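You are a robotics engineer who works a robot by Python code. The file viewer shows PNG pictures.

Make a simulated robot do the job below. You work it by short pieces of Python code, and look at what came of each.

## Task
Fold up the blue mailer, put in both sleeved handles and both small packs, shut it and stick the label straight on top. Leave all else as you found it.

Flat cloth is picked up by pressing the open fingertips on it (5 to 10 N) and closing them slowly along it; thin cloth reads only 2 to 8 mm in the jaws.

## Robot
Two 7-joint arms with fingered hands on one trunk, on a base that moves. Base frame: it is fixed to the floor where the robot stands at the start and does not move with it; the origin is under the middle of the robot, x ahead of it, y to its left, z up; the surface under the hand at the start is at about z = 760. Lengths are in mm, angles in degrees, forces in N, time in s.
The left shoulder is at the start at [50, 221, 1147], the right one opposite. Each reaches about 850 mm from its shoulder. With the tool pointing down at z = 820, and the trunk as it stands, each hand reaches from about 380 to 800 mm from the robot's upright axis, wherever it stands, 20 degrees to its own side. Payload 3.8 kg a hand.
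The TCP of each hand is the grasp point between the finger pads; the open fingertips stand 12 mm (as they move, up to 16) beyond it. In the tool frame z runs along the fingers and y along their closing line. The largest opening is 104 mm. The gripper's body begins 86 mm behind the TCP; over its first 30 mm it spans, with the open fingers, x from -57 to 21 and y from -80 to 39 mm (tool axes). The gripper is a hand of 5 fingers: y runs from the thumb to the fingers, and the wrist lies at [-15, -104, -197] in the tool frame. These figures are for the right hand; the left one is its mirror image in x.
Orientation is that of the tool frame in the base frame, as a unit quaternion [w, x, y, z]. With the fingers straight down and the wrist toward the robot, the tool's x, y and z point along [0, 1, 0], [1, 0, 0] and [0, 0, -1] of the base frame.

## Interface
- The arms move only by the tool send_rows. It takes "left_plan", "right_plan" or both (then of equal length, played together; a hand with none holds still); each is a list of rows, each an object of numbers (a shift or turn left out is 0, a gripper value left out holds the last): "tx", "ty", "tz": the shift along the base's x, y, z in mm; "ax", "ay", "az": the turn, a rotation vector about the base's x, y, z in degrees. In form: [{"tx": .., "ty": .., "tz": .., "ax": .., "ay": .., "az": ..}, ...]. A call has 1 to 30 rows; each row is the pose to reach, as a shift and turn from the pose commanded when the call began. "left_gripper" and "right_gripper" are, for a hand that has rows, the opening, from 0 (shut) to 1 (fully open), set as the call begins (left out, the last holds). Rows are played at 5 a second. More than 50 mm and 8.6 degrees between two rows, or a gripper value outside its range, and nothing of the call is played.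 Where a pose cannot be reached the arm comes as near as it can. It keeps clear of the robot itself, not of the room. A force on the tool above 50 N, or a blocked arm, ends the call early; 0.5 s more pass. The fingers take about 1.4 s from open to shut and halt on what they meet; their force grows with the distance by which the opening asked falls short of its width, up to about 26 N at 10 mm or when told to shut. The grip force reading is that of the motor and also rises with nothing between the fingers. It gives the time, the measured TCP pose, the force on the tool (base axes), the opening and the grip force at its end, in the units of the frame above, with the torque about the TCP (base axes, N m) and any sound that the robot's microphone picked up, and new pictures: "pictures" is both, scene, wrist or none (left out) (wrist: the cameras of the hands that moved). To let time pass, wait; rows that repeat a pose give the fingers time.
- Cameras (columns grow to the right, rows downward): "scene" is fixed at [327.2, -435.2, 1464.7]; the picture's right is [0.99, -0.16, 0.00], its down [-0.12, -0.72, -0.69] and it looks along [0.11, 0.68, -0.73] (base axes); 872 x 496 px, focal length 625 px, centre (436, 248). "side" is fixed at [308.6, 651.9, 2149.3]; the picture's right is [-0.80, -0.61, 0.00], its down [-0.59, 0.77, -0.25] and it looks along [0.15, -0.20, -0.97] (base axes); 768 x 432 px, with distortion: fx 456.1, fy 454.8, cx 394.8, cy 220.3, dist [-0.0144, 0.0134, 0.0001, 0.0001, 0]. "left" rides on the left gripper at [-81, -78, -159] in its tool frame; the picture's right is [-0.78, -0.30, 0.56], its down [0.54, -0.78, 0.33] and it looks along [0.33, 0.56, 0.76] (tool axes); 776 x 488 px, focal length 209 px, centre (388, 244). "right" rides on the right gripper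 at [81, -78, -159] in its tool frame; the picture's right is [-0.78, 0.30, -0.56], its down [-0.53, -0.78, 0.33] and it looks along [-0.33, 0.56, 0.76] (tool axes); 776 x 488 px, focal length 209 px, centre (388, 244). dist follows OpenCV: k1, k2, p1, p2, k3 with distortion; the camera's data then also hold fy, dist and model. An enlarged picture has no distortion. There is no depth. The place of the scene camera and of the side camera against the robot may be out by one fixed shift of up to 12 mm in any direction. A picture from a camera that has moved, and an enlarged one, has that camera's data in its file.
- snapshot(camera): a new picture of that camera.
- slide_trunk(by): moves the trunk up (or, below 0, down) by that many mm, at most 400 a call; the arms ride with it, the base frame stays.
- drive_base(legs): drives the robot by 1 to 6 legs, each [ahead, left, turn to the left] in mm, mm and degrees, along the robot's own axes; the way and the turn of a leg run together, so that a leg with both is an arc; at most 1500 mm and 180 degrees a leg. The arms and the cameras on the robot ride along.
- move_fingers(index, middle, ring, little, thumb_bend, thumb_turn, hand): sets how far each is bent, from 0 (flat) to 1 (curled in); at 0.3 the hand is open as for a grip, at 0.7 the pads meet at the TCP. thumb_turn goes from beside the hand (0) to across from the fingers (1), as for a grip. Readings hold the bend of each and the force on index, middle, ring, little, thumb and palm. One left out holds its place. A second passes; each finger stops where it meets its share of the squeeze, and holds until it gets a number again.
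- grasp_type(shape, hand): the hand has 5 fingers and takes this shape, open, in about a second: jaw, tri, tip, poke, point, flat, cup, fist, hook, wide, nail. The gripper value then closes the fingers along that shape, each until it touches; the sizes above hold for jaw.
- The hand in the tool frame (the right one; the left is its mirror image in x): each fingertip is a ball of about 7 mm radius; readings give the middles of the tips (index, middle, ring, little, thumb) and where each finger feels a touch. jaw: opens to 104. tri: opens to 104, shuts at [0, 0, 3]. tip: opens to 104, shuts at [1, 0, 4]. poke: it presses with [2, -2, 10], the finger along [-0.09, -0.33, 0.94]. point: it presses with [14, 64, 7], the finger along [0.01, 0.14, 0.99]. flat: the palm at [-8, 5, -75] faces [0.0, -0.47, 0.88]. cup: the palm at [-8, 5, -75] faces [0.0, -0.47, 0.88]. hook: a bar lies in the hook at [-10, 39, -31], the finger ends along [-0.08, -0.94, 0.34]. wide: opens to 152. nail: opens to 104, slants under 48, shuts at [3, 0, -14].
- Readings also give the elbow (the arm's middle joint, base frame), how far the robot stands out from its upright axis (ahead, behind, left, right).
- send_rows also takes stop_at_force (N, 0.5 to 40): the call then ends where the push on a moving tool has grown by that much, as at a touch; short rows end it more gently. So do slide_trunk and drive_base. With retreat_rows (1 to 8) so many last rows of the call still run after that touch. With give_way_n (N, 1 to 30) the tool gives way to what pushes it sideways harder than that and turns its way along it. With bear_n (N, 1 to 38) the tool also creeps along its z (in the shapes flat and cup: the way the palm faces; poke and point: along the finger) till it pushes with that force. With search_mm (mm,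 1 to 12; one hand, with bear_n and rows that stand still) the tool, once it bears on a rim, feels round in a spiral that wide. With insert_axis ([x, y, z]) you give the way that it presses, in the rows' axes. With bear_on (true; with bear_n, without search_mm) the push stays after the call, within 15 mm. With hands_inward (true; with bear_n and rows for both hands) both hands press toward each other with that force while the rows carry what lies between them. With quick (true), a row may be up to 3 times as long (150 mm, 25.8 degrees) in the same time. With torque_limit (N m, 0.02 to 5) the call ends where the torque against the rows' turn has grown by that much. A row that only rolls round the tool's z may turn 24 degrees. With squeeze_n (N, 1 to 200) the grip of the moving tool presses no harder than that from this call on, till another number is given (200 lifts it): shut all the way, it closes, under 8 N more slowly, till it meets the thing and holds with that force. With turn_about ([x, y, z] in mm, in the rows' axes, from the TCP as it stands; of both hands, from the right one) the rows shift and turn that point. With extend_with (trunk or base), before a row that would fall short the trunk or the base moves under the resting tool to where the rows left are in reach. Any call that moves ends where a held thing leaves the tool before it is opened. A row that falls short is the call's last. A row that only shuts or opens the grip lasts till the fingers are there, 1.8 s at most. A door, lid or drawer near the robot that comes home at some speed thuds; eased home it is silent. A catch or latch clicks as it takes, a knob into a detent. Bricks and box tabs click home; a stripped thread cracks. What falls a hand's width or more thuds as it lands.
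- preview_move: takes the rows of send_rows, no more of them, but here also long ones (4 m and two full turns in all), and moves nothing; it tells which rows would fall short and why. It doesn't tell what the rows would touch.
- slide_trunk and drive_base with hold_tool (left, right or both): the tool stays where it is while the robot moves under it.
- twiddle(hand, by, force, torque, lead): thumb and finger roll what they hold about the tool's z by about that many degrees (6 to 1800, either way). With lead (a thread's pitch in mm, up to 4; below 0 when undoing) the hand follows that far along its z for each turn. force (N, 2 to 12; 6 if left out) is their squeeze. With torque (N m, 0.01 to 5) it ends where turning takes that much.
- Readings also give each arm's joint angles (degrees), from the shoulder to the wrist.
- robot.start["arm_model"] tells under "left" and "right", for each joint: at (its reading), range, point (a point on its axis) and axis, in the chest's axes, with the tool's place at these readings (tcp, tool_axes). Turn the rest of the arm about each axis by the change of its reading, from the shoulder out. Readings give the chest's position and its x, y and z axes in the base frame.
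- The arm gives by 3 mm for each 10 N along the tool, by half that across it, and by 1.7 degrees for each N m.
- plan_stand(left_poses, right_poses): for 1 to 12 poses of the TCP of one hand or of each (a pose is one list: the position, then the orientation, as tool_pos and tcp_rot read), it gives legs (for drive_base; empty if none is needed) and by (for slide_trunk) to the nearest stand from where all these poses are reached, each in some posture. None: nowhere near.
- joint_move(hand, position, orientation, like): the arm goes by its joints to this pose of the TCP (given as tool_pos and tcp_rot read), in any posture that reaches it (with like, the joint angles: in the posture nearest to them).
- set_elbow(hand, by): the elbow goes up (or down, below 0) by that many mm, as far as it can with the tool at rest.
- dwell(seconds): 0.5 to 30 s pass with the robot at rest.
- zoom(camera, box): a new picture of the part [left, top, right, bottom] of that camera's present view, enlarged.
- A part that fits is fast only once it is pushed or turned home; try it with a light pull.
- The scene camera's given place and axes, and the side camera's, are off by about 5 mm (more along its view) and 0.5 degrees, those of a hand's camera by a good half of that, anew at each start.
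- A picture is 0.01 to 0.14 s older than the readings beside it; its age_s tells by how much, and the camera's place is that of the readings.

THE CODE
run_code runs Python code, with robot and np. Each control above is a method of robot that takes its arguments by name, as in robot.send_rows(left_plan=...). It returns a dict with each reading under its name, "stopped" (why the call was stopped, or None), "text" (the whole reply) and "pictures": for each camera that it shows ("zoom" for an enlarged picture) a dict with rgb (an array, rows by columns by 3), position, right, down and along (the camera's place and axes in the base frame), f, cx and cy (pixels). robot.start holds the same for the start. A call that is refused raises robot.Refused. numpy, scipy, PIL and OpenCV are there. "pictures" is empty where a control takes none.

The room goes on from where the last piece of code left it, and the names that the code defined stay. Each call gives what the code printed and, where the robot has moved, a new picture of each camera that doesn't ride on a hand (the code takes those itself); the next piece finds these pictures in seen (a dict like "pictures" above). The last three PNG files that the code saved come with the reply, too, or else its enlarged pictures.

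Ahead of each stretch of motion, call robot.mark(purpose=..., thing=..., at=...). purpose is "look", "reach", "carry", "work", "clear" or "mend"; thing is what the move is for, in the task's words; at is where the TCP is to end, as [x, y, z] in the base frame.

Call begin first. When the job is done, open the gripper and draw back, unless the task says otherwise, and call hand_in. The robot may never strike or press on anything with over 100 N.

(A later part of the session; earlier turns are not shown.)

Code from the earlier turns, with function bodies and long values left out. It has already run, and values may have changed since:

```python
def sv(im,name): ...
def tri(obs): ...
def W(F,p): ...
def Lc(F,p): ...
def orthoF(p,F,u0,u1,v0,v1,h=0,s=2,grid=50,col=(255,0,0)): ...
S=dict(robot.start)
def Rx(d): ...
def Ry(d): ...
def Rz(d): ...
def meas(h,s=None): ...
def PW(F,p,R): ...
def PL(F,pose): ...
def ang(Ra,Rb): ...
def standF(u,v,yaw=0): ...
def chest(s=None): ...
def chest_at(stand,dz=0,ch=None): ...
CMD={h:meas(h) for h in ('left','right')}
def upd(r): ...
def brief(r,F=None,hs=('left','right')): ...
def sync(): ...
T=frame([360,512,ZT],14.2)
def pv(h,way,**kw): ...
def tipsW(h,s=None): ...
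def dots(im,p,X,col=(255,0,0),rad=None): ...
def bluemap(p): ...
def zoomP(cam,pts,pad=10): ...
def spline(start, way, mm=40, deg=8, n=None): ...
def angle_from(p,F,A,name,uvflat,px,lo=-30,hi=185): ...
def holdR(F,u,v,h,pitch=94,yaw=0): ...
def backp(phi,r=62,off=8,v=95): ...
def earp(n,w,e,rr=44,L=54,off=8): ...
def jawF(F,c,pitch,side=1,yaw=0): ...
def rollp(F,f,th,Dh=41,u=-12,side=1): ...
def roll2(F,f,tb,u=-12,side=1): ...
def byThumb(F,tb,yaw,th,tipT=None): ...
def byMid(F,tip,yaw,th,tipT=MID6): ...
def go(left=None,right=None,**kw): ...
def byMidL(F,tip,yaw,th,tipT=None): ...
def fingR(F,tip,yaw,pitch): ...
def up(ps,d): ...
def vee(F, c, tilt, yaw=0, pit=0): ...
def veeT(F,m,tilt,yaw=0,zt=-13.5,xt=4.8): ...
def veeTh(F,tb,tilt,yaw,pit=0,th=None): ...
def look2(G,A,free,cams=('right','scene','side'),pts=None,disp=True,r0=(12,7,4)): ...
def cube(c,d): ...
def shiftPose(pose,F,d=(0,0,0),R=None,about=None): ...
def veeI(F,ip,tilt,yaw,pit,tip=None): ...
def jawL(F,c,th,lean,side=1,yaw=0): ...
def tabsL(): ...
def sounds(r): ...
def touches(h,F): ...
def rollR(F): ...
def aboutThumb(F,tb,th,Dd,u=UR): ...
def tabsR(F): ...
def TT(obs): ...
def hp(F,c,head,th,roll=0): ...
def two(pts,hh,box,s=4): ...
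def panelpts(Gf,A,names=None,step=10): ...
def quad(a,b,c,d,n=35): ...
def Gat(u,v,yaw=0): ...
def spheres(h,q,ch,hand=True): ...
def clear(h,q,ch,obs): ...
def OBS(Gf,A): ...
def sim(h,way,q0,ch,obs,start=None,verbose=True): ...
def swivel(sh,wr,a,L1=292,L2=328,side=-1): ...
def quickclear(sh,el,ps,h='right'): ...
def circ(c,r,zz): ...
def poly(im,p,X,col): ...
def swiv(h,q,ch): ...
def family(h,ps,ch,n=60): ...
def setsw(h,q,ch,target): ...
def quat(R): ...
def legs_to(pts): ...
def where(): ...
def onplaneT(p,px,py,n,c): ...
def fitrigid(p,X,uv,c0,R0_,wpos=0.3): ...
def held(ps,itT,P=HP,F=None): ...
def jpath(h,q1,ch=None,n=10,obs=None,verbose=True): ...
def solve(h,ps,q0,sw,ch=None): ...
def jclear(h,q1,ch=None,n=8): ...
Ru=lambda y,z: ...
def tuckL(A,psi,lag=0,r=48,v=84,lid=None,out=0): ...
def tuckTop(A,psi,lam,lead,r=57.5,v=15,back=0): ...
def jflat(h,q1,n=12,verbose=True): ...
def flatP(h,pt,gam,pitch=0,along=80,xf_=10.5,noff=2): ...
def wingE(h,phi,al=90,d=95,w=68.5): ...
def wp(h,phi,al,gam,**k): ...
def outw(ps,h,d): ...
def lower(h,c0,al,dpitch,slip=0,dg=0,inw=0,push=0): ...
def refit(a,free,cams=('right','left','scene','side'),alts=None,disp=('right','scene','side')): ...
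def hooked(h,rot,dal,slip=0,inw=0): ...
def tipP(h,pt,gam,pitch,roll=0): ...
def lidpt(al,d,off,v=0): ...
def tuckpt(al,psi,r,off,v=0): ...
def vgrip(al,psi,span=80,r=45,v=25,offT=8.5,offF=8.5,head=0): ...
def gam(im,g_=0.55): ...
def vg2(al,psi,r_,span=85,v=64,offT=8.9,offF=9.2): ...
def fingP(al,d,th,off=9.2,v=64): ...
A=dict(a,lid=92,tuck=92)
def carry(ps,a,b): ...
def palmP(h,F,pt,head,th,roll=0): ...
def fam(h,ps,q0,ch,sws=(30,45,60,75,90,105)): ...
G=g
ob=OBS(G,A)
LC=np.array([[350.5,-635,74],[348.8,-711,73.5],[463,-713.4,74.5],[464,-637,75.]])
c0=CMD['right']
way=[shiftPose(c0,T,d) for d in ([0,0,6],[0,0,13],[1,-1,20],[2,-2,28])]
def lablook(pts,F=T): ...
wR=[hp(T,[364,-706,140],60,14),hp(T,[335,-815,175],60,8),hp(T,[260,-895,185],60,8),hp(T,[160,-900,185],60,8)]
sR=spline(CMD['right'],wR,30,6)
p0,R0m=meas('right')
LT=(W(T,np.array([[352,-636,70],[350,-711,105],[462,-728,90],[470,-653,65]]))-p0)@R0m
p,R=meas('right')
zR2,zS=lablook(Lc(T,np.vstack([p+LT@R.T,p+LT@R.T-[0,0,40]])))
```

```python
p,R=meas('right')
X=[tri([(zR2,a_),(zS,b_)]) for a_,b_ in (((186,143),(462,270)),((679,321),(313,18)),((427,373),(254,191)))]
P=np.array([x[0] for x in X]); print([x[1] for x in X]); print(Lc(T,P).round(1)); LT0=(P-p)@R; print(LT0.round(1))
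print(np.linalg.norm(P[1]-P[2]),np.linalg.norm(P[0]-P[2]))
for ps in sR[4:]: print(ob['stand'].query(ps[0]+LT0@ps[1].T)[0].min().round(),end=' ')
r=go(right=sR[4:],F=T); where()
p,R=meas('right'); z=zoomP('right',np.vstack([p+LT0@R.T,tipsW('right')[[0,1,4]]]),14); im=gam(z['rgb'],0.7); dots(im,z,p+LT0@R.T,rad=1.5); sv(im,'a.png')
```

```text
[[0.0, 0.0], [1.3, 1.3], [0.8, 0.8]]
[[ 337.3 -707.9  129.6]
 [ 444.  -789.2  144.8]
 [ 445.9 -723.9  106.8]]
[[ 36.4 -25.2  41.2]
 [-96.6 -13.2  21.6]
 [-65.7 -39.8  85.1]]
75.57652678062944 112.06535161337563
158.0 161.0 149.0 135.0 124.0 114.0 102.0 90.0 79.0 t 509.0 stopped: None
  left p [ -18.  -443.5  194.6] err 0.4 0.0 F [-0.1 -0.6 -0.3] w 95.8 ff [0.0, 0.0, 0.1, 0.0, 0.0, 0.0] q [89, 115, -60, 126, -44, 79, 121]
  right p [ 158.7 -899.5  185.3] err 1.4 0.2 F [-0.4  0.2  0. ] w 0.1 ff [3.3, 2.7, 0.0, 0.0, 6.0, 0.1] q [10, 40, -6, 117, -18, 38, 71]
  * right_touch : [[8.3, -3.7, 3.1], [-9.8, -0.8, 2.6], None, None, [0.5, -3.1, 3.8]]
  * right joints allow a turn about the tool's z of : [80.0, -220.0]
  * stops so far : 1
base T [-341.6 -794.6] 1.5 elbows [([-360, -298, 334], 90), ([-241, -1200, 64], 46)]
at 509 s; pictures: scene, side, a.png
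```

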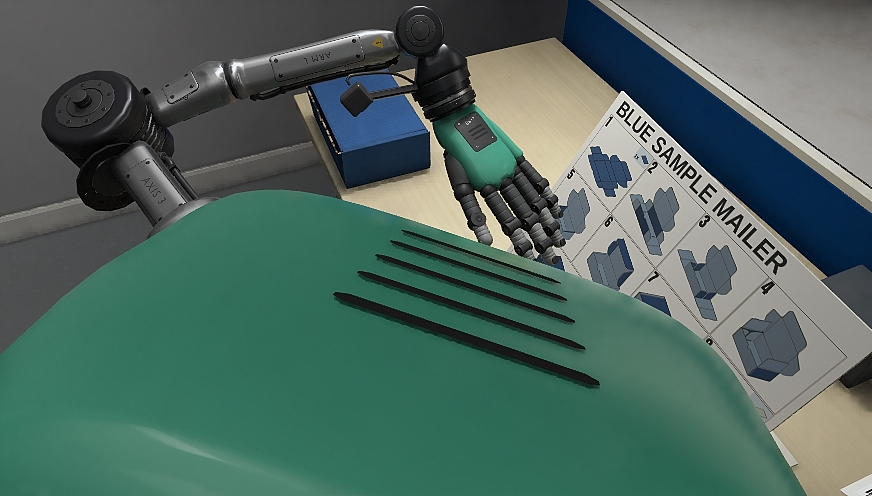

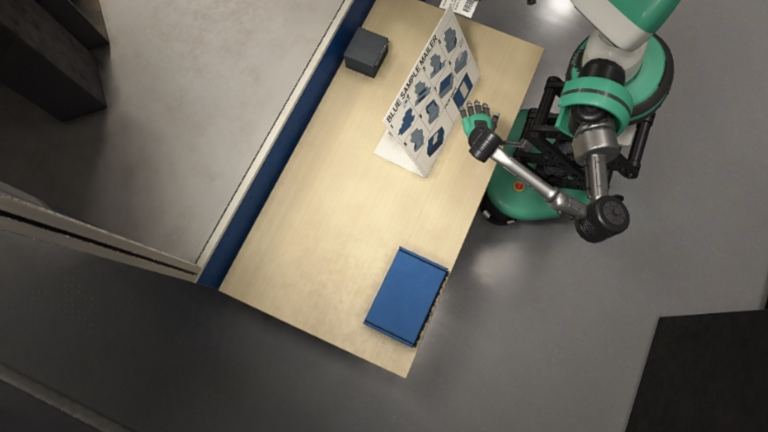

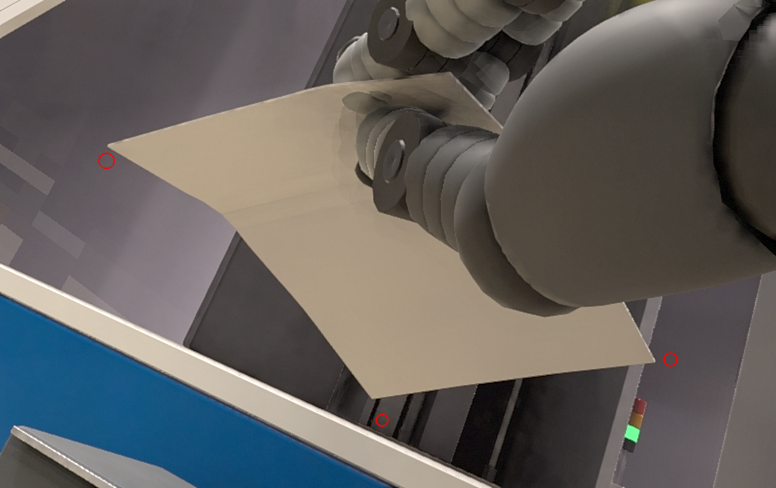

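```python
def labPose(LT_,beta,H,uc=0,ve=38,yaw=0,pitch=0):
    # LT_: near-left, far-right, far-left corners in the tool frame; left edge level at height H, label rolled by beta
    e1=LT_[2]-LT_[0]; e1/=np.linalg.norm(e1); e2=LT_[2]-LT_[1]; e2-=e1*(e2@e1); e2/=np.linalg.norm(e2)
    M=np.column_stack([e1,e2,np.cross(e1,e2)]); R=Rz(yaw)@Ry(pitch)@Rx(-beta)@M.T
    return PW(G,np.array([uc,ve,H])-R@(LT_[0]+LT_[2])/2,R)
for beta in (35,40,45,50):
    ps=labPose(LT0,beta,77); p,R=PL(G,ps); print(beta,p.round(1),'z',R[:,2].round(2),'x',R[:,0].round(2),'wrist',(p+R@[-15,-104,-197]).round(),'cam',(p+R@[81,-78,-159]).round())
for b in [(-530,-60),(-560,-60),(-560,-130),(-530,-130)]:
    c=chest_at(standF(*b,0)); print(b)
    qR=np.array(S['right_joint angles']); qL=np.array(S['left_joint angles'])
    sim('right',[labPose(LT0,45,120),labPose(LT0,45,77)],qR,c,ob)
    sim('left',[palmP('left',G,[0,45,130],-85,92),palmP('left',G,[0,32,84],-85,92),palmP('left',G,[0,-40,84],-85,70)],qL,c,ob)
```

```text
35 [-42.3  -5.9 116.2] z [ 0.39  0.9  -0.17] x [-0.91  0.35 -0.21] wrist [ -92. -214.   54.] cam [-168. -140.   52.]
40 [-42.3  -2.4 119.9] z [ 0.39  0.88 -0.25] x [-0.91  0.33 -0.24] wrist [ -92. -215.   76.] cam [-168. -141.   67.]
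45 [-42.3   1.5 123.2] z [ 0.39  0.86 -0.33] x [-0.91  0.31 -0.27] wrist [ -92. -215.   98.] cam [-168. -141.   83.]
50 [-42.3   5.7 126.2] z [ 0.39  0.83 -0.4 ] x [-0.91  0.29 -0.3 ] wrist [ -92. -212.  120.] cam [-168. -140.   99.]
(-530, -60)
[ 43  34 -47 114 -39  19  72] err 0/0 elb [-312 -427   76] {'box': (48, 'wr')}
[ 36  31 -44 109 -38  25  65] err 0/0 elb [-333 -413   56] {'box': (14, 'wr'), 'table': (62, 'wr')}
[ 85  64 -61  96 -68  82 123] err 0/0 elb [-298  412  254] {}
[ 83  64 -66  97 -69  76 121] err 0/0 elb [-298  411  246] {'box': (29, 'hb')}
[ 71  61 -66  96 -53  59 107] err 0/0 elb [-299  402  210] {'box': (-7, 'hb'), 'table': (68, 'hb')}
(-560, -60)
[ 46  31 -46 107 -38  23  72] err 0/0 elb [-326 -414   79] {'box': (48, 'wr')}
[ 40  28 -44 103 -37  28  65] err 0/0 elb [-344 -401   60] {'box': (14, 'wr'), 'table': (62, 'wr')}
[ 88  59 -63  88 -69  84 120] err 0/0 elb [-304  397  254] {}
[ 86  59 -69  89 -69  77 118] err 0/0 elb [-305  396  246] {'box': (29, 'hb')}
[ 74  56 -67  88 -53  62 106] err 0/0 elb [-307  386  206] {'box': (-7, 'hb'), 'table': (68, 'hb')}
(-560, -130)
[ 51  22 -54 102 -39  16  70] err 0/0 elb [-297 -439   78] {'box': (48, 'wr')}
[ 45  19 -51  97 -39  22  63] err 0/0 elb [-319 -425   56] {'box': (14, 'wr'), 'table': (62, 'wr')}
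[ 87  63 -62  81 -67  89 111] err 0/0 elb [-322  339  258] {}
[ 85  63 -67  83 -66  82 109] err 0/0 elb [-324  339  250] {'box': (29, 'hb')}
[ 73  61 -66  83 -48  69  98] err 0/0 elb [-325  332  216] {'box': (-7, 'hb'), 'table': (68, 'hb')}
(-530, -130)
[ 49  25 -56 108 -40  12  71] err 0/0 elb [-278 -452   75] {'box': (48, 'wr')}
[ 42  21 -52 104 -41  18  64] err 0/0 elb [-304 -437   51] {'box': (14, 'wr'), 'table': (62, 'wr')}
[ 83  69 -60  90 -65  87 113] err 0/0 elb [-319  354  260] {}
[ 81  69 -65  91 -66  80 111] err 0/0 elb [-320  354  253] {'box': (29, 'hb')}
[ 70  66 -65  91 -47  66  98] err 0/0 elb [-320  347  222] {'box': (-7, 'hb'), 'table': (68, 'hb')}
at 509 s; pictures: none, as the robot has not moved
```

```python
legs=legs_to([(-560,-790,0),(-560,-45,0)]); print(np.round(legs,1))
r=upd(robot.drive_base(legs=legs)); sync(); brief(r); where()
p,R=meas('right'); pts=np.vstack([p+LT0@R.T,tipsW('right')])
Z={c:zoomP(c,pts,14) for c in ('right','side','scene','left')}
for c,n in (('right','a'),('side','b'),('left','c')):
    im=gam(Z[c]['rgb'],0.8); dots(im,Z[c],p+LT0@R.T,rad=1.5); sv(im,n+'.png')
```

```text
[[-218.4    7.5   -1.5]
 [  -0.   745.     0. ]]
t 514.8 stopped: None
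  left p [-234.8  287.9  195.7] err 0.0 0.0 F [ 0.5  0.9 -0.2] w 95.8 ff [0.0, 0.0, 0.0, 0.0, 0.0, 0.1] q [89, 115, -60, 126, -44, 79, 121]
  right p [ -64.8 -169.6  184.1] err 0.0 0.0 F [ 0.3 -0.3  0.9] w 0.1 ff [3.3, 3.2, 0.0, 0.1, 6.1, 0.0] q [10, 40, -7, 117, -18, 38, 71]
  * right_touch : [[7.6, -3.2, 3.6], [-10.0, -0.9, 2.4], None, None, [-0.2, -1.8, 3.7]]
  * stops so far : 1
base T [-562.9  -56.4] 0.7 elbows [([-578, 442, 335], 90), ([-467, -463, 65], 46)]
at 515 s; pictures: scene, side, a.png, b.png, c.png
```

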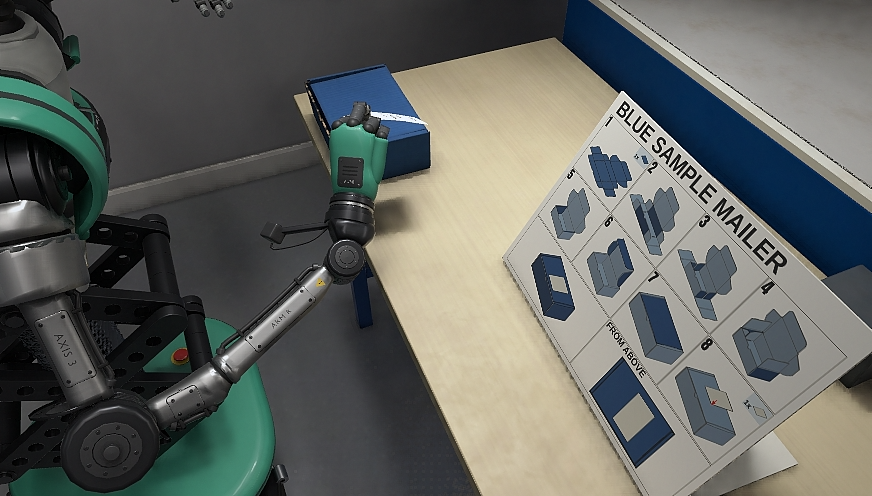

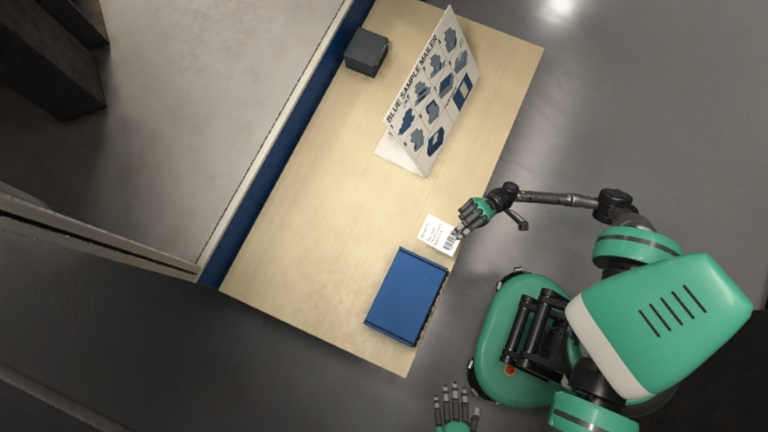

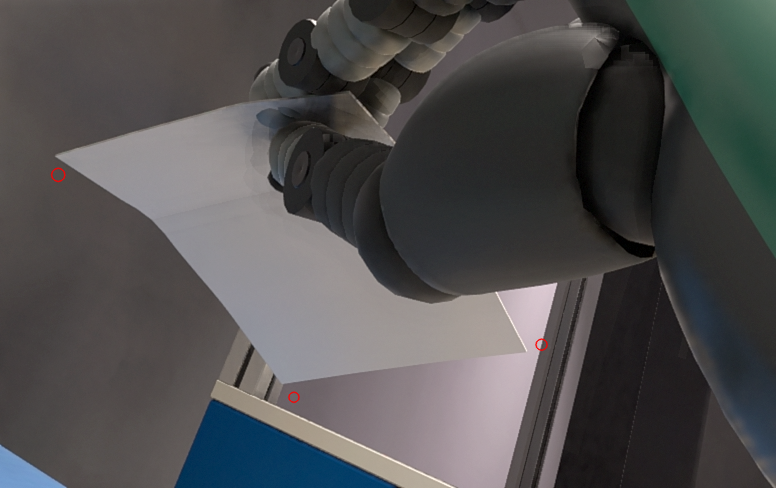

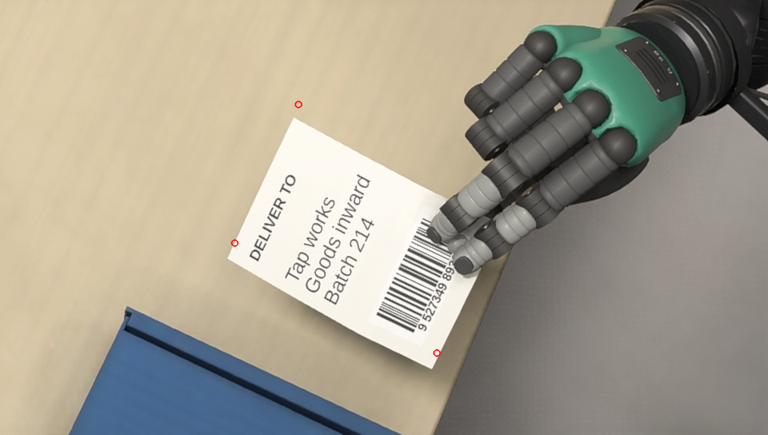

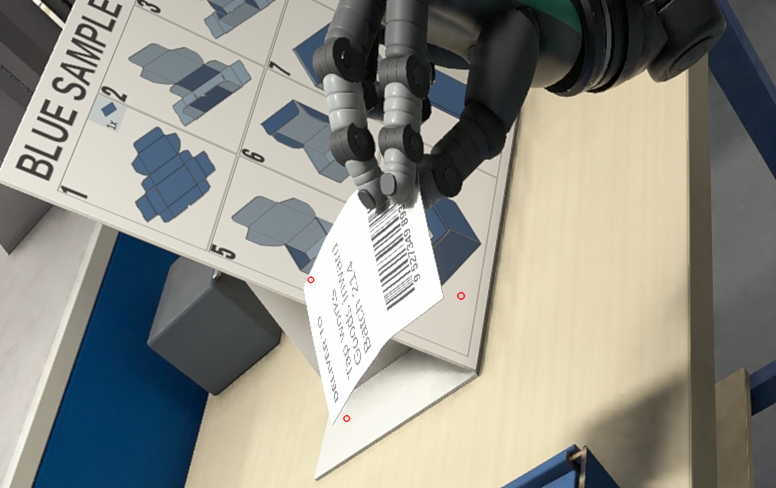

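```python
p,R=meas('right')
obs_={'right':[(55,155),(527,351),(285,383)],'side':[(433,368),(294,118),(228,259)],'left':[(442,297),(304,284),(334,423)]}
for cs in (('right','side'),('right','left'),('side','left'),('right','side','left')):
    X=[tri([(Z[c],obs_[c][i]) for c in cs]) for i in range(3)]; P=np.array([x[0] for x in X])
    print(cs,((P-p)@R).round(1).tolist(),[max(x[1]) for x in X],np.linalg.norm(P[1]-P[2]).round(1),np.linalg.norm(P[0]-P[2]).round(1))
LT1=(P-p)@R
for nm,a_,b_ in (('dip',(312,172),(442,180)),('pip',(415,242),(478,128)),('meta',(490,170),(497,75)),('base',(620,140),(517,25)),('kink',(155,220),(392,337))):
    X=tri([(Z['right'],a_),(Z['left'],b_)]); print(nm,((X[0]-p)@R).round(1),X[1],'mm/px',round(np.linalg.norm(X[0]-Z['right']['position'])/Z['right']['f'],3))
g,a=refit(dict(A,lid=92,tuck=92),('lid',),disp=('side','scene','left'))
```

```text
('right', 'side') [[39.6, -20.3, 46.8], [-94.2, -15.6, 25.9], [-62.8, -36.7, 91.4]] [1.6, 1.4, 2.0] 75.6 112.8
('right', 'left') [[37.1, -18.1, 48.1], [-97.6, -12.7, 26.2], [-65.6, -35.2, 91.3]] [1.6, 2.1, 1.1] 76.0 112.7
('side', 'left') [[41.0, -14.6, 48.5], [-92.0, -8.7, 27.6], [-60.4, -31.8, 92.6]] [1.1, 0.1, 0.1] 76.0 111.9
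('right', 'side', 'left') [[38.9, -17.9, 47.9], [-94.9, -12.7, 26.4], [-63.2, -35.0, 91.7]] [2.4, 2.8, 2.5] 75.9 112.4
dip [  3.9 -16.5 -13.6] [1.3, 1.3] mm/px 0.2
pip [ -0.1 -29.6 -47.8] [4.2, 4.2] mm/px 0.165
meta [  7.2 -25.4 -70. ] [3.1, 3.1] mm/px 0.144
base [  9.4 -26.1 -94. ] [3.7, 3.7] mm/px 0.124
kink [  3.1 -17.6  62.9] [1.0, 1.0] mm/px 0.279
fit T [-1.  29.7  0. ] yaw -2.6 {'lid': -100.0} n 660 med 0.77 inl 0.58
at 515 s; pictures: a.png, b.png, c.png
```

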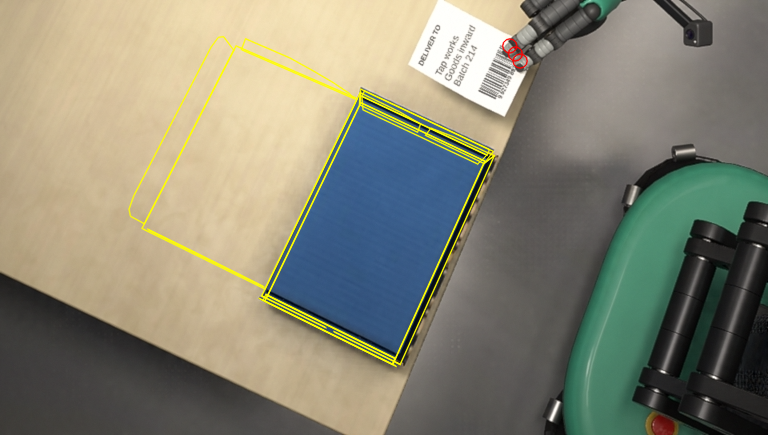

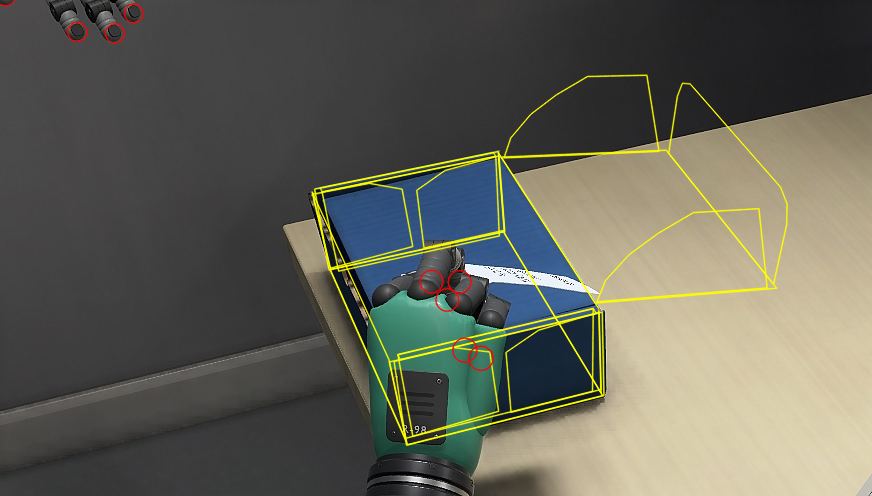

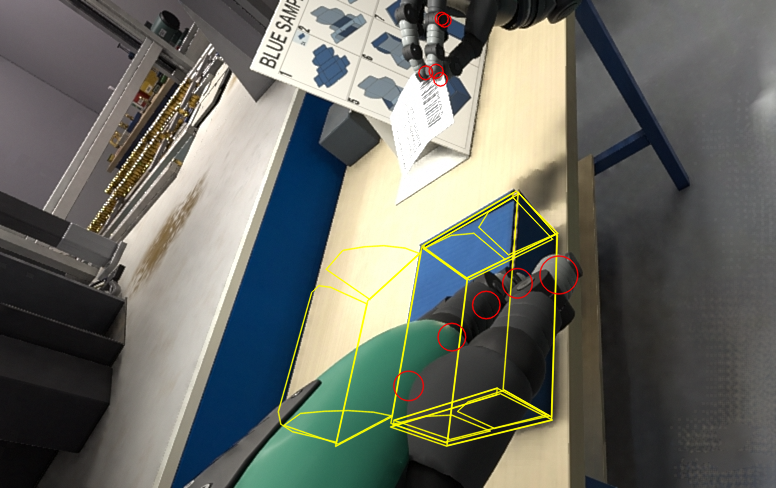

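```python
G=Gat(-0.4,29.6,-2.6); A=dict(A,lid=92,tuck=92); ob=OBS(G,A)
HS=[((-0.8,-8.5,2),7.5),((2,-17,-14),10.5),((0,-30,-48),13.5),((7,-26,-70),18.5),((9,-26,-94),19),((-15,-45,-135),36),((-15,-75,-165),38),((-15,-104,-197),42),((81,-78,-159),24),((-26,-5,-65),9),((-37,-6,-71),9)]
def boxd(ps):
    c=Lc(G,ps[0]+np.array([s[0] for s in HS])@ps[1].T); q=np.abs(c-[0,0,39.25])-[81,127,39.25]
    return (np.linalg.norm(np.maximum(q,0),axis=1)+np.minimum(q.max(1),0)-np.array([s[1] for s in HS])).round().astype(int)
for beta in (25,30,33,36,40,45):
    ps=labPose(LT1,beta,76.5); p_,R_=PL(G,ps); print(beta,p_.round(1),'th %.0f'%np.degrees(np.arcsin(-R_[2,2])),boxd(ps),'wrist',(p_+R_@[-15,-104,-197]).round(),'far-right',(p_+R_@LT1[1]).round())
zS=zoomP('side',W(G,np.array([[u_,v_,78] for u_ in(-85,85) for v_ in(-130,130)])),4)
sv(orthoF(zS,G,-100,100,-145,145,h=77,s=3,grid=20),'a.png')
```

```text
25 [-42.2 -18.1 104.5] th 4 [ 10  -1 -14 -15 -14  -9  20  50  63  21  23] wrist [ -90. -218.   18.] far-right [ 56. -31. 109.]
30 [-42.2 -15.4 109.3] th 8 [15  6 -5 -4 -2 -8 22 54 64 32 35] wrist [ -90. -223.   41.] far-right [ 56. -28. 114.]
33 [-42.2 -13.6 112.1] th 11 [18  9  1  2  6 -4 22 55 64 39 41] wrist [ -90. -224.   54.] far-right [ 56. -26. 118.]
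36 [-42.2 -11.7 114.7] th 14 [21 13  6  8 13  3 23 56 64 45 48] wrist [ -90. -225.   68.] far-right [ 56. -23. 121.]
40 [-42.2  -8.9 118.1] th 17 [24 17 13 16 23 12 26 57 64 53 57] wrist [ -90. -225.   87.] far-right [ 56. -20. 125.]
45 [-42.2  -5.1 122. ] th 22 [28 23 22 26 34 26 33 59 65 62 67] wrist [ -90. -223.  109.] far-right [ 56. -16. 130.]
at 515 s; pictures: a.png
```

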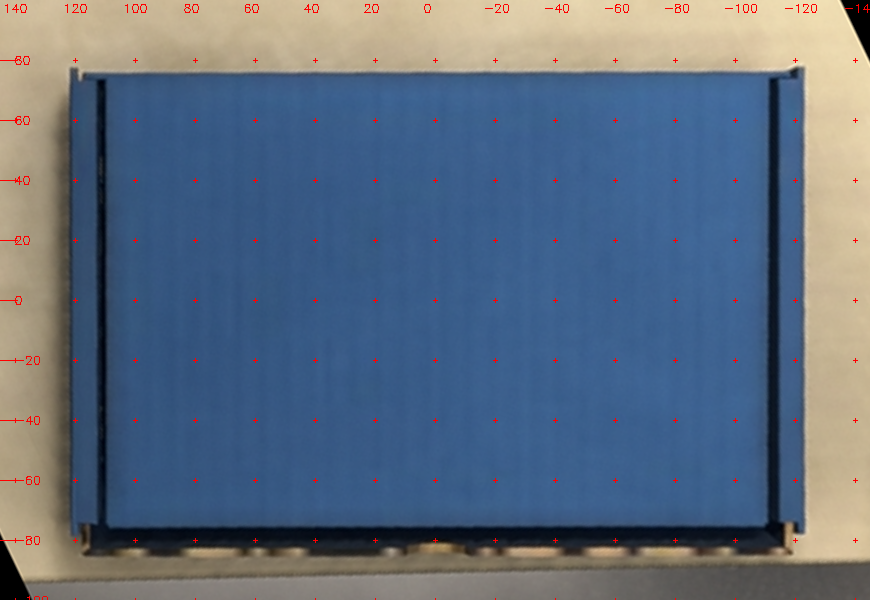

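```python
robot.mark(purpose='carry',thing='label',at=labPose(LT1,40,77,pitch=-2.5)[0].tolist())
r=upd(robot.move_fingers(index=0.25,middle=0.28,ring=0.25,little=0.25,hand='left')); print(r['left_fingertips'],r['left_bend']); brief(r,G,('right',))
TL=np.array(S['left_fingertips'])
for th in (85,90,95,100,105):
    R_=PL(G,hp(G,[0,0,0],-90,th))[1]; print(th,((TL-TL[1])@R_.T).round(1).tolist())
```

```text
[[-9.3, 85.0, -13.4], [11.0, 76.6, 2.1], [29.5, 71.3, -3.0], [49.3, 64.3, -23.8], [-40.2, 55.5, -46.4]] [0.11, 0.19, 0.22, 0.19, 0.73, 0.06]
t 516.1 stopped: None
  right p [ -55.4 -201.4  184.1] err 0.5 0.1 F [-0.1 -0.1 -0.4] w 0.1 ff [3.3, 3.2, 0.0, 0.1, 6.2, 0.0] q [10, 40, -7, 117, -18, 38, 71]
  * left_mean force : [-0.09, 0.04, -0.24]
  * right_mean force : [0.31, -0.03, -0.03]
  * right_touch : [[8.2, -2.9, 3.5], [-10.3, -1.1, 3.0], None, None, [-0.3, -2.1, 2.5]]
  * stops so far : 1
85 [[-20.3, -7.0, 16.2], [0.0, 0.0, 0.0], [18.5, 5.7, 4.6], [38.3, 14.5, 24.7], [-51.2, 25.2, 46.5]]
90 [[-20.3, -8.4, 15.5], [0.0, 0.0, 0.0], [18.5, 5.3, 5.1], [38.3, 12.3, 25.9], [-51.2, 21.1, 48.5]]
95 [[-20.3, -9.7, 14.7], [0.0, 0.0, 0.0], [18.5, 4.8, 5.5], [38.3, 10.0, 26.9], [-51.2, 16.8, 50.2]]
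100 [[-20.3, -11.0, 13.8], [0.0, 0.0, 0.0], [18.5, 4.3, 5.9], [38.3, 7.6, 27.6], [-51.2, 12.4, 51.4]]
105 [[-20.3, -12.1, 12.8], [0.0, 0.0, 0.0], [18.5, 3.8, 6.3], [38.3, 5.2, 28.2], [-51.2, 7.8, 52.3]]
at 516 s; pictures: scene, side
```

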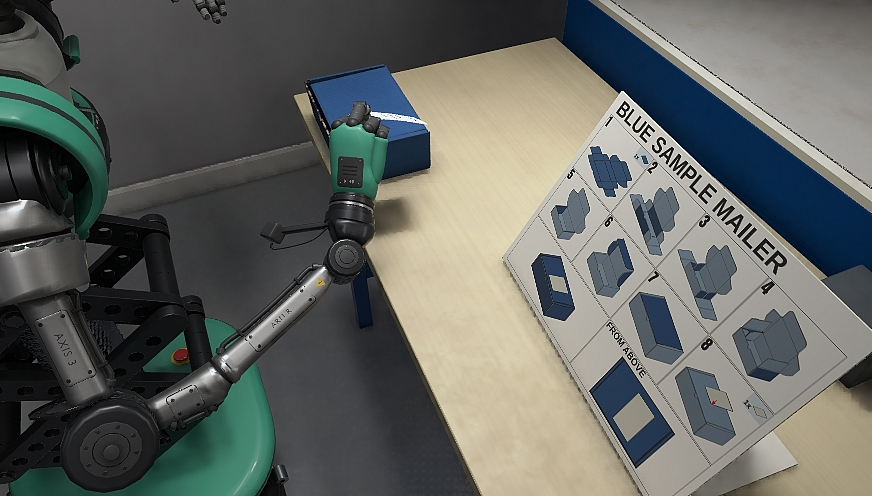

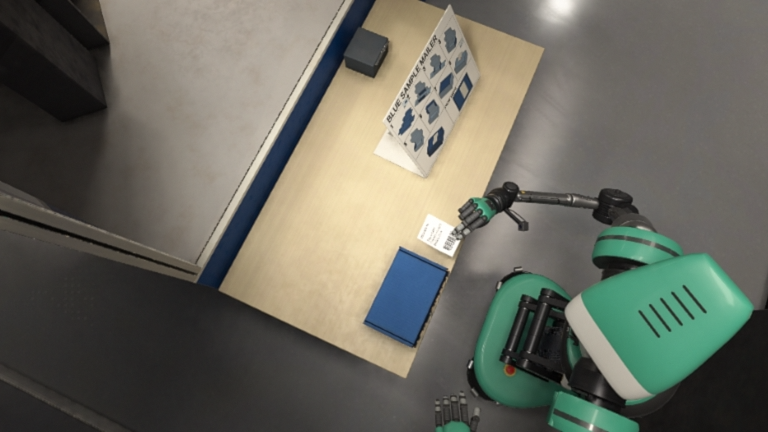

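```python
def pianoP(pt,head=-90,th=95,roll=0,loc=(11,62,3)):
    ps=hp(G,pt,head,th,roll); return (ps[0]-ps[1]@np.array(loc,float),ps[1])
hovR=labPose(LT1,40,92,pitch=-2.5)
wR=[shiftPose(labPose(LT1,38,128,pitch=-2.5),G,[-3,-70,0]),hovR]
wL=[pianoP([-50,140,175],-84,93),pianoP([0,75,125],-90,95)]
sR=spline(CMD['right'],wR,28,6,n=9); sL=spline(CMD['left'],wL,30,6,n=9)
for ps in sR: print(boxd(ps).min(),Lc(G,ps[0]+LT1@ps[1].T)[:,2].min().round(),end=' | ')
print()
qs=sim('right',sR[2::3],S['right_joint angles'],chest(),ob); ql=sim('left',sL[2::3],S['left_joint angles'],chest(),ob)
pv('right',sR); pv('left',sL)
```

```text
101 138.0 | 88 138.0 | 78 136.0 | 71 134.0 | 62 129.0 | 56 122.0 | 48 113.0 | 38 102.0 | 23 90.0 | 
[ 23  39 -20 113 -26  37  68] err 0/0 elb [-418 -454   65] {}
[ 34  35 -32 108 -33  36  66] err 0/0 elb [-373 -433   67] {}
[ 37  28 -39 103 -38  32  63] err 0/0 elb [-354 -396   54] {'box': (23, 'wr'), 'table': (62, 'wr')}
[ 82  87 -50 110 -56  86 127] err 0/0 elb [-440  455  294] {}
[ 92  66 -58  92 -65  93 122] err 0/0 elb [-342  421  275] {}
[ 97  52 -71  82 -68  87 118] err 0/0 elb [-283  379  275] {}
every row is in reach
every row is in reach
at 516 s; pictures: scene, side
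```

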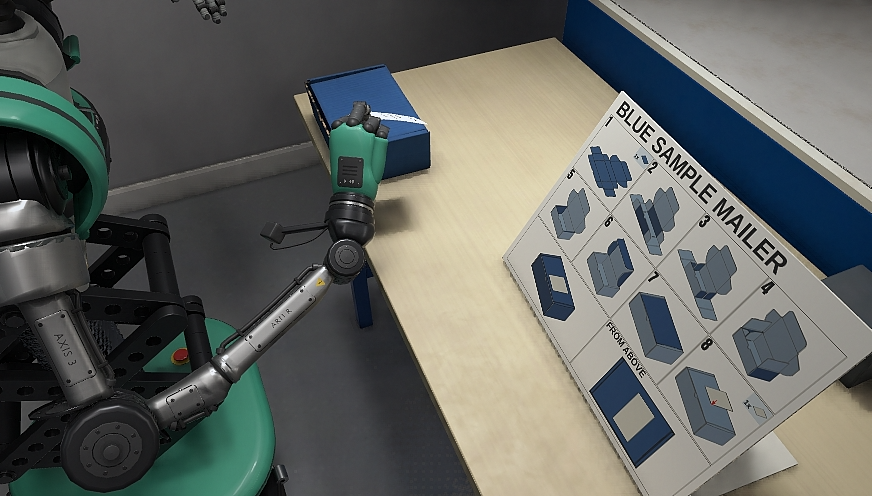

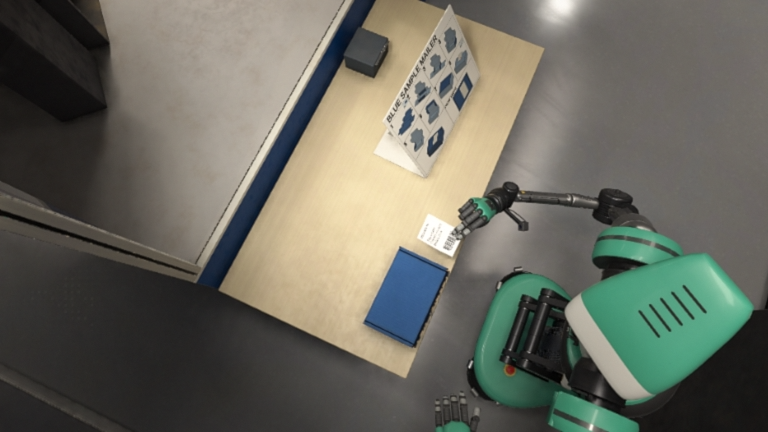

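```python
r=go(right=sR,left=sL,F=G); where(); print(S['left_fingertips'],S['left_bend'])
def lablook2(LTx):
    global Z
    p,R=meas('right'); P=p+LTx@R.T; pts=np.vstack([P,p[None],W(G,np.array([[60,45,76],[-60,45,72]]))])
    Z={c:zoomP(c,pts,8) for c in ('right','side','scene','left')}
    for c,n in (('right','a'),('side','b'),('left','c')):
        im=gam(Z[c]['rgb'],0.8); dots(im,Z[c],P,rad=1.5); sv(im,n+'.png')
    print(Lc(G,P).round(1))
lablook2(LT1)
```

```text
t 518.4 stopped: None
  left p [ -9.7 134.5 132.4] err 2.6 0.2 F [ 0.  -0.4 -0.9] w 44.1 ff [0.0, 0.0, 0.0, 0.0, 0.0, 0.0] q [91, 51, -62, 83, -73, 90, 120]
  right p [-43.5  -5.6 130.4] err 3.6 0.2 F [-0.2  0.   0.7] w 0.1 ff [3.3, 3.3, 0.0, 0.0, 6.0, 0.1] q [37, 27, -39, 103, -39, 32, 64]
  * right_touch : [[8.0, -3.0, 4.6], [-10.1, -0.4, 2.7], None, None, [-0.3, -1.9, 3.1]]
  * left joints allow a turn about the tool's z of : [300.0, -40.0]
  * right joints allow a turn about the tool's z of : [130.0, -220.0]
  * stops so far : 1
base T [-562.9  -56.6] 0.7 elbows [([-279, 374, 255], 71), ([-353, -394, 54], 39)]
[[-6.8, 62.9, 0.1], [11.3, 62.7, 3.9], [28.5, 67.5, -1.3], [48.3, 58.6, -21.2], [-40.2, 55.5, -46.4]] [0.26, 0.28, 0.25, 0.25, 0.34, 0.17]
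[[-55.4  41.4  88.2]
 [ 54.5 -17.  142.1]
 [ 56.9  41.2  93.4]]
at 518 s; pictures: scene, side, a.png, b.png, c.png
```

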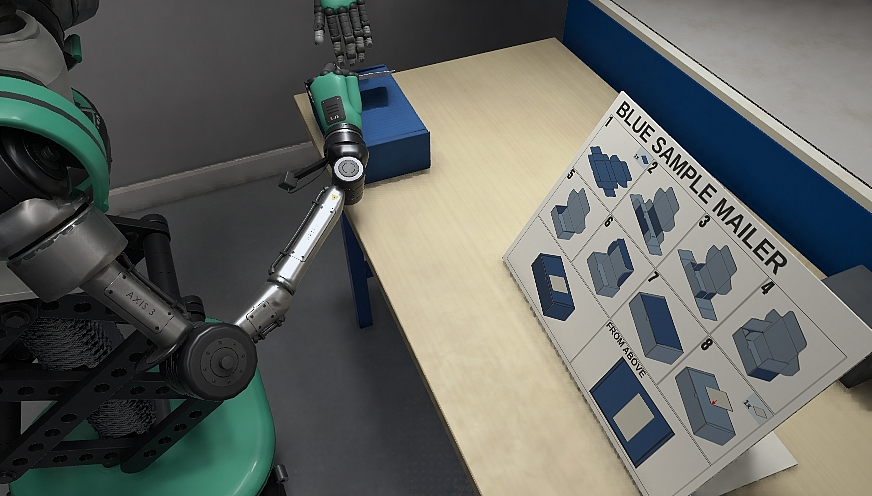

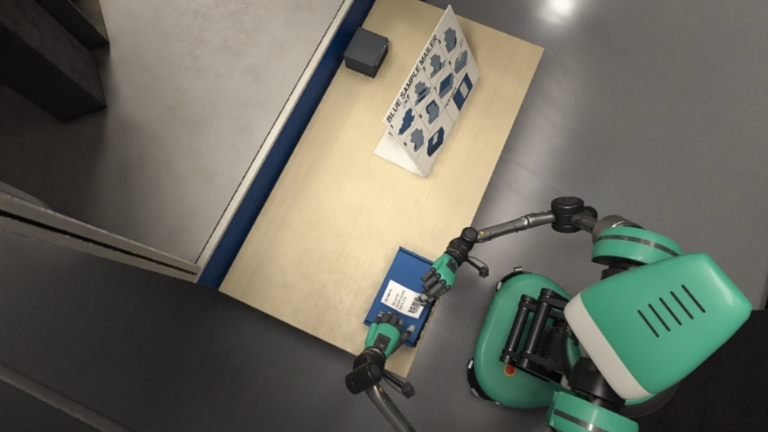

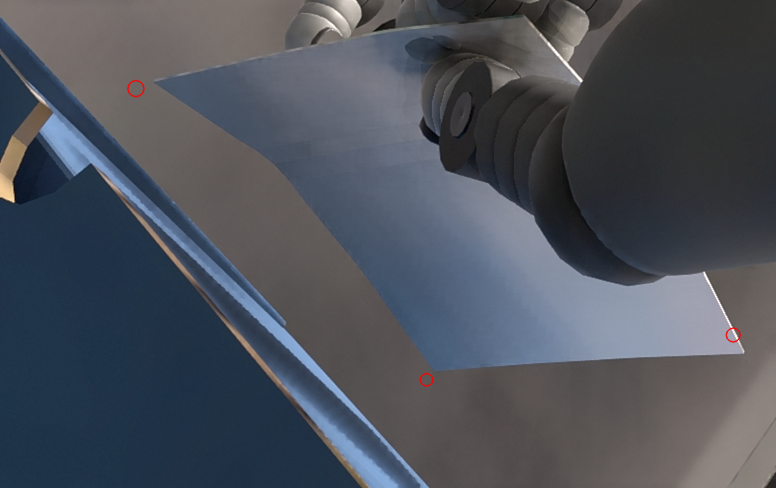

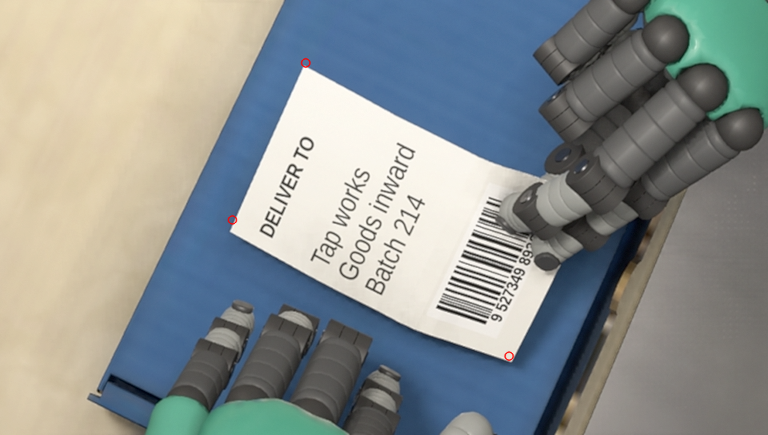

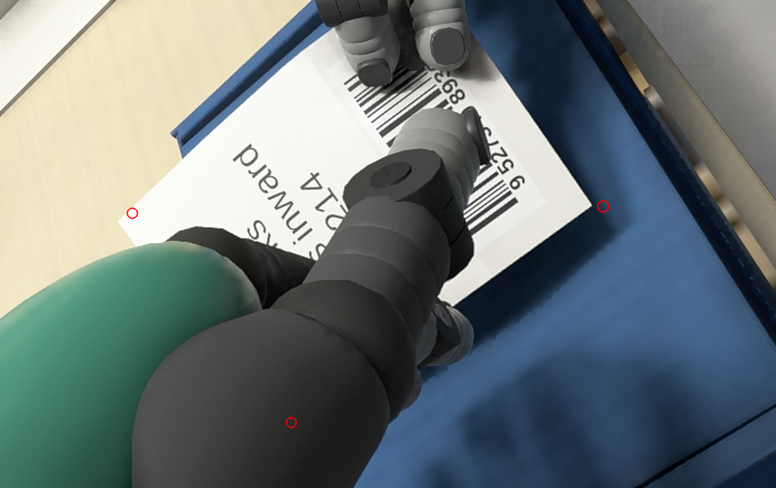

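```python
p,R=meas('right')
o={'NL':{'right':(153,81),'side':(513,362),'left':(591,207)},'FR':{'right':(745,352),'side':(306,67),'left':(119,222)},'FL':{'right':(432,371),'side':(229,231)},'K1':{'right':(275,162),'side':(415,330)},'K2':{'right':(360,262),'side':(320,285)}}
PP={}
for k,d in o.items():
    X=tri([(Z[c],d[c]) for c in ('right','side')]); PP[k]=X[0]; s_=''
    if 'left' in d: X2=tri([(Z[c],d[c]) for c in d]); s_=(Lc(G,X2[0]).round(1),X2[1])
    print(k,Lc(G,X[0]).round(1),X[1],s_)
sv(orthoF(Z['side'],G,-100,100,-80,110,h=92,s=4,grid=20),'a.png')
sv(gam(Z['scene']['rgb'],0.8),'b.png')
```

```text
NL [-55.9  41.9  91.4] [1.8, 1.8] (array([-54.9,  42.2,  91.8]), [1.1, 2.6, 1.7])
FR [ 55.1 -18.2 140.6] [2.5, 2.5] (array([ 57.1, -17.2, 142.2]), [2.4, 3.5, 2.3])
FL [57.2 44.1 95.6] [1.7, 1.7] 
K1 [-18.9  47.1  99.2] [1.9, 1.9] 
K2 [18.8 47.5 99.4] [1.7, 1.7]
at 518 s; pictures: a.png, b.png
```

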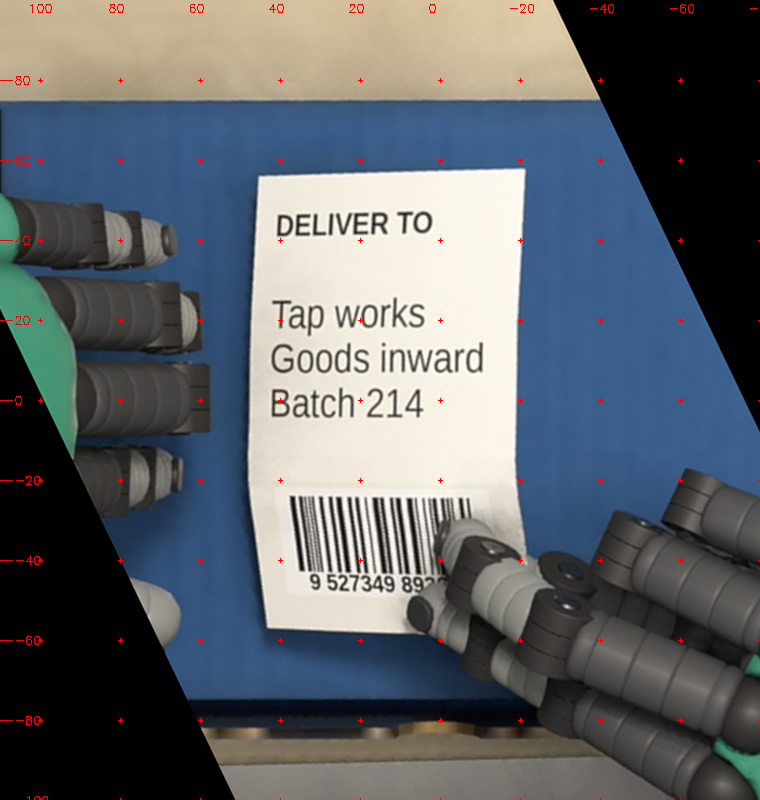

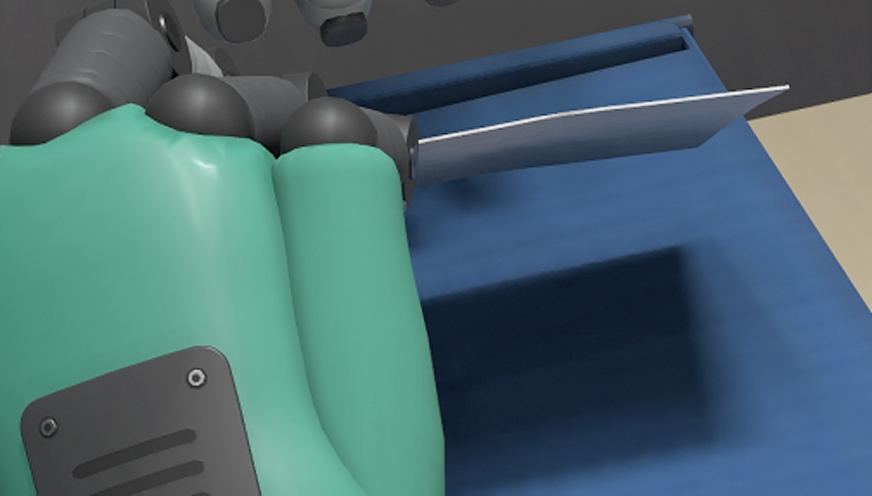

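```python
LT2=(np.array([PP['NL'],PP['FR'],PP['FL']])-p)@R
r=upd(robot.move_fingers(index=0.32,middle=0.38,ring=0.32,hand='left')); TL=np.array(S['left_fingertips']); print(TL.tolist(),S['left_bend'])
def padP(pt,th=103,head=-90,TLx=None):
    # index and ring tips level with the lid's slope, their middle at pt
    t=TL if TLx is None else TLx; best=None
    for ro in np.arange(-15,15,0.25):
        ps=hp(G,pt,head,th,ro); d=PL(G,ps)[1]@(t[2]-t[0]); e=abs(d[2]-d[0]*np.tan(np.radians(2.5)))
        if best is None or e<best[0]: best=(e,ps,ro)
    ps=best[1]; return (ps[0]-ps[1]@((t[0]+t[2])/2),ps[1])
ps=padP([0,0,0]); print(Lc(G,ps[0]+TL@ps[1].T).round(1))
tgtR=labPose(LT2,40,75.8,ve=37.5,pitch=-2.5); print(PL(G,tgtR)[0].round(1),PL(G,CMD['right'])[0].round(1),ang(tgtR[1],CMD['right'][1]),boxd(tgtR))
ql=sim('left',[padP([0,58,112]),padP([0,31,84]),padP([0,-33,84]),padP([36,-33,84]),padP([-36,-33,84])],S['left_joint angles'],chest(),ob)
```

```text
[[-6.1, 54.6, 4.1], [10.7, 48.6, 3.9], [27.8, 56.5, -0.2], [47.9, 56.6, -19.9], [-40.2, 55.5, -46.4]] [0.33, 0.38, 0.32, 0.3, 0.34, 0.19]
[[-17.    1.4  -0.8]
 [ -0.2   7.2  -0.3]
 [ 17.   -1.4   0.8]
 [ 38.3  -5.9  18.6]
 [-47.9 -10.8  50.4]]
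[-45.4  -7.3 115.7] [-44.   -8.9 131.7] 4.292312035164126 [22 16 14 17 25 16 28 58 68 55 60]
[ 97  45 -70  81 -76  93 125] err 0/0 elb [-257  351  272] {}
[ 97  43 -75  82 -76  88 127] err 0/0 elb [-251  343  268] {'box': (55, 'hb')}
[100  36 -81  82 -74  83 133] err 0/0 elb [-231  315  279] {'box': (55, 'hb')}
[102  30 -82  69 -73  84 127] err 0/0 elb [-215  286  286] {'box': (54, 'hb')}
[104  42 -86  93 -71  79 137] err 0/0 elb [-247  340  291] {'box': (55, 'hb')}
at 520 s; pictures: scene, side
```

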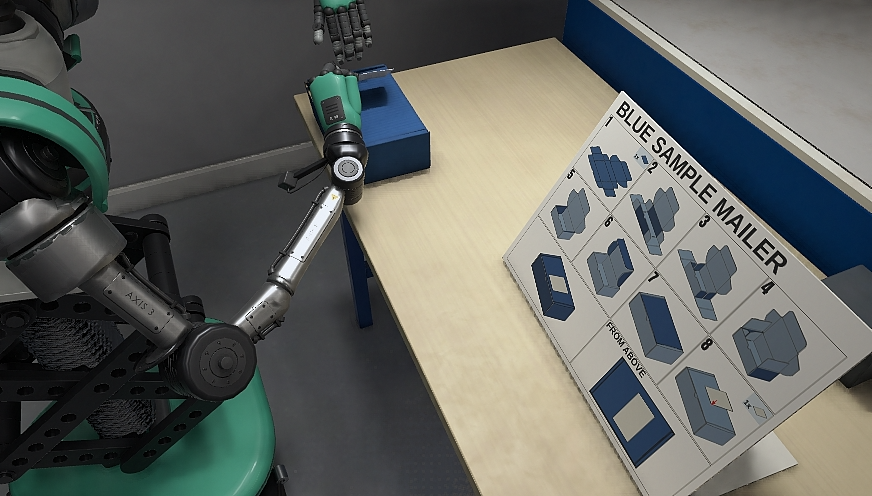

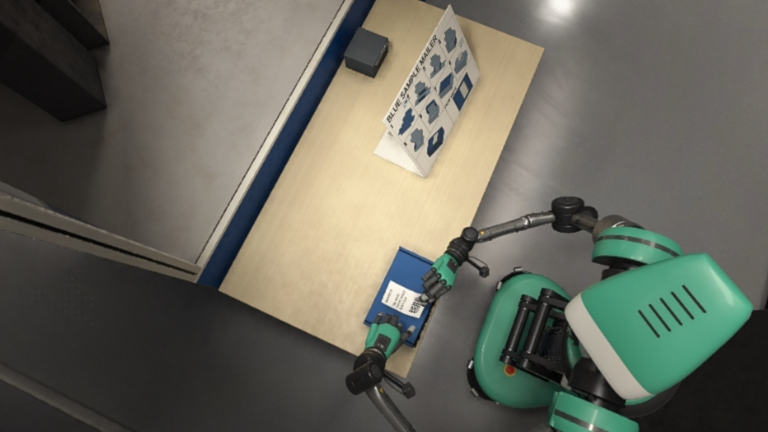

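```python
robot.mark(purpose='carry',thing='label',at=tgtR[0].tolist())
wR=[shiftPose(tgtR,G,[0,0,dz]) for dz in (11,6,2.5,0)]
sL=spline(CMD['left'],[padP([0,60,112])],30,6,n=4)
r=go(right=wR,left=sL,F=G)
lablook2(LT2); sv(orthoF(Z['side'],G,-100,100,-80,110,h=77,s=4,grid=20),'c.png')
```

```text
t 520.9 stopped: None
  left p [-11.6 114.4 125.9] err 2.2 0.1 F [-0.1 -0.3 -0.6] w 47.0 ff [0.0, 0.0, 0.1, 0.0, 0.0, 0.0] q [94, 44, -66, 81, -78, 95, 125]
  right p [-45.7  -5.7 115.8] err 1.6 0.2 F [0.1 0.3 0.8] w 0.1 ff [3.5, 3.2, 0.1, 0.0, 6.2, 0.0] q [38, 29, -42, 104, -42, 29, 65]
  * right_touch : [[9.3, -2.1, 2.9], [-10.1, -1.3, 3.5], None, None, [0.6, -2.1, 2.9]]
  * left joints allow a turn about the tool's z of : [80.0, -40.0]
  * right joints allow a turn about the tool's z of : [120.0, -230.0]
  * stops so far : 1
[[-57.1  39.1  73.4]
 [ 52.5 -19.4 127.5]
 [ 56.1  39.5  78.3]]
at 521 s; pictures: scene, side, a.png, b.png, c.png
```

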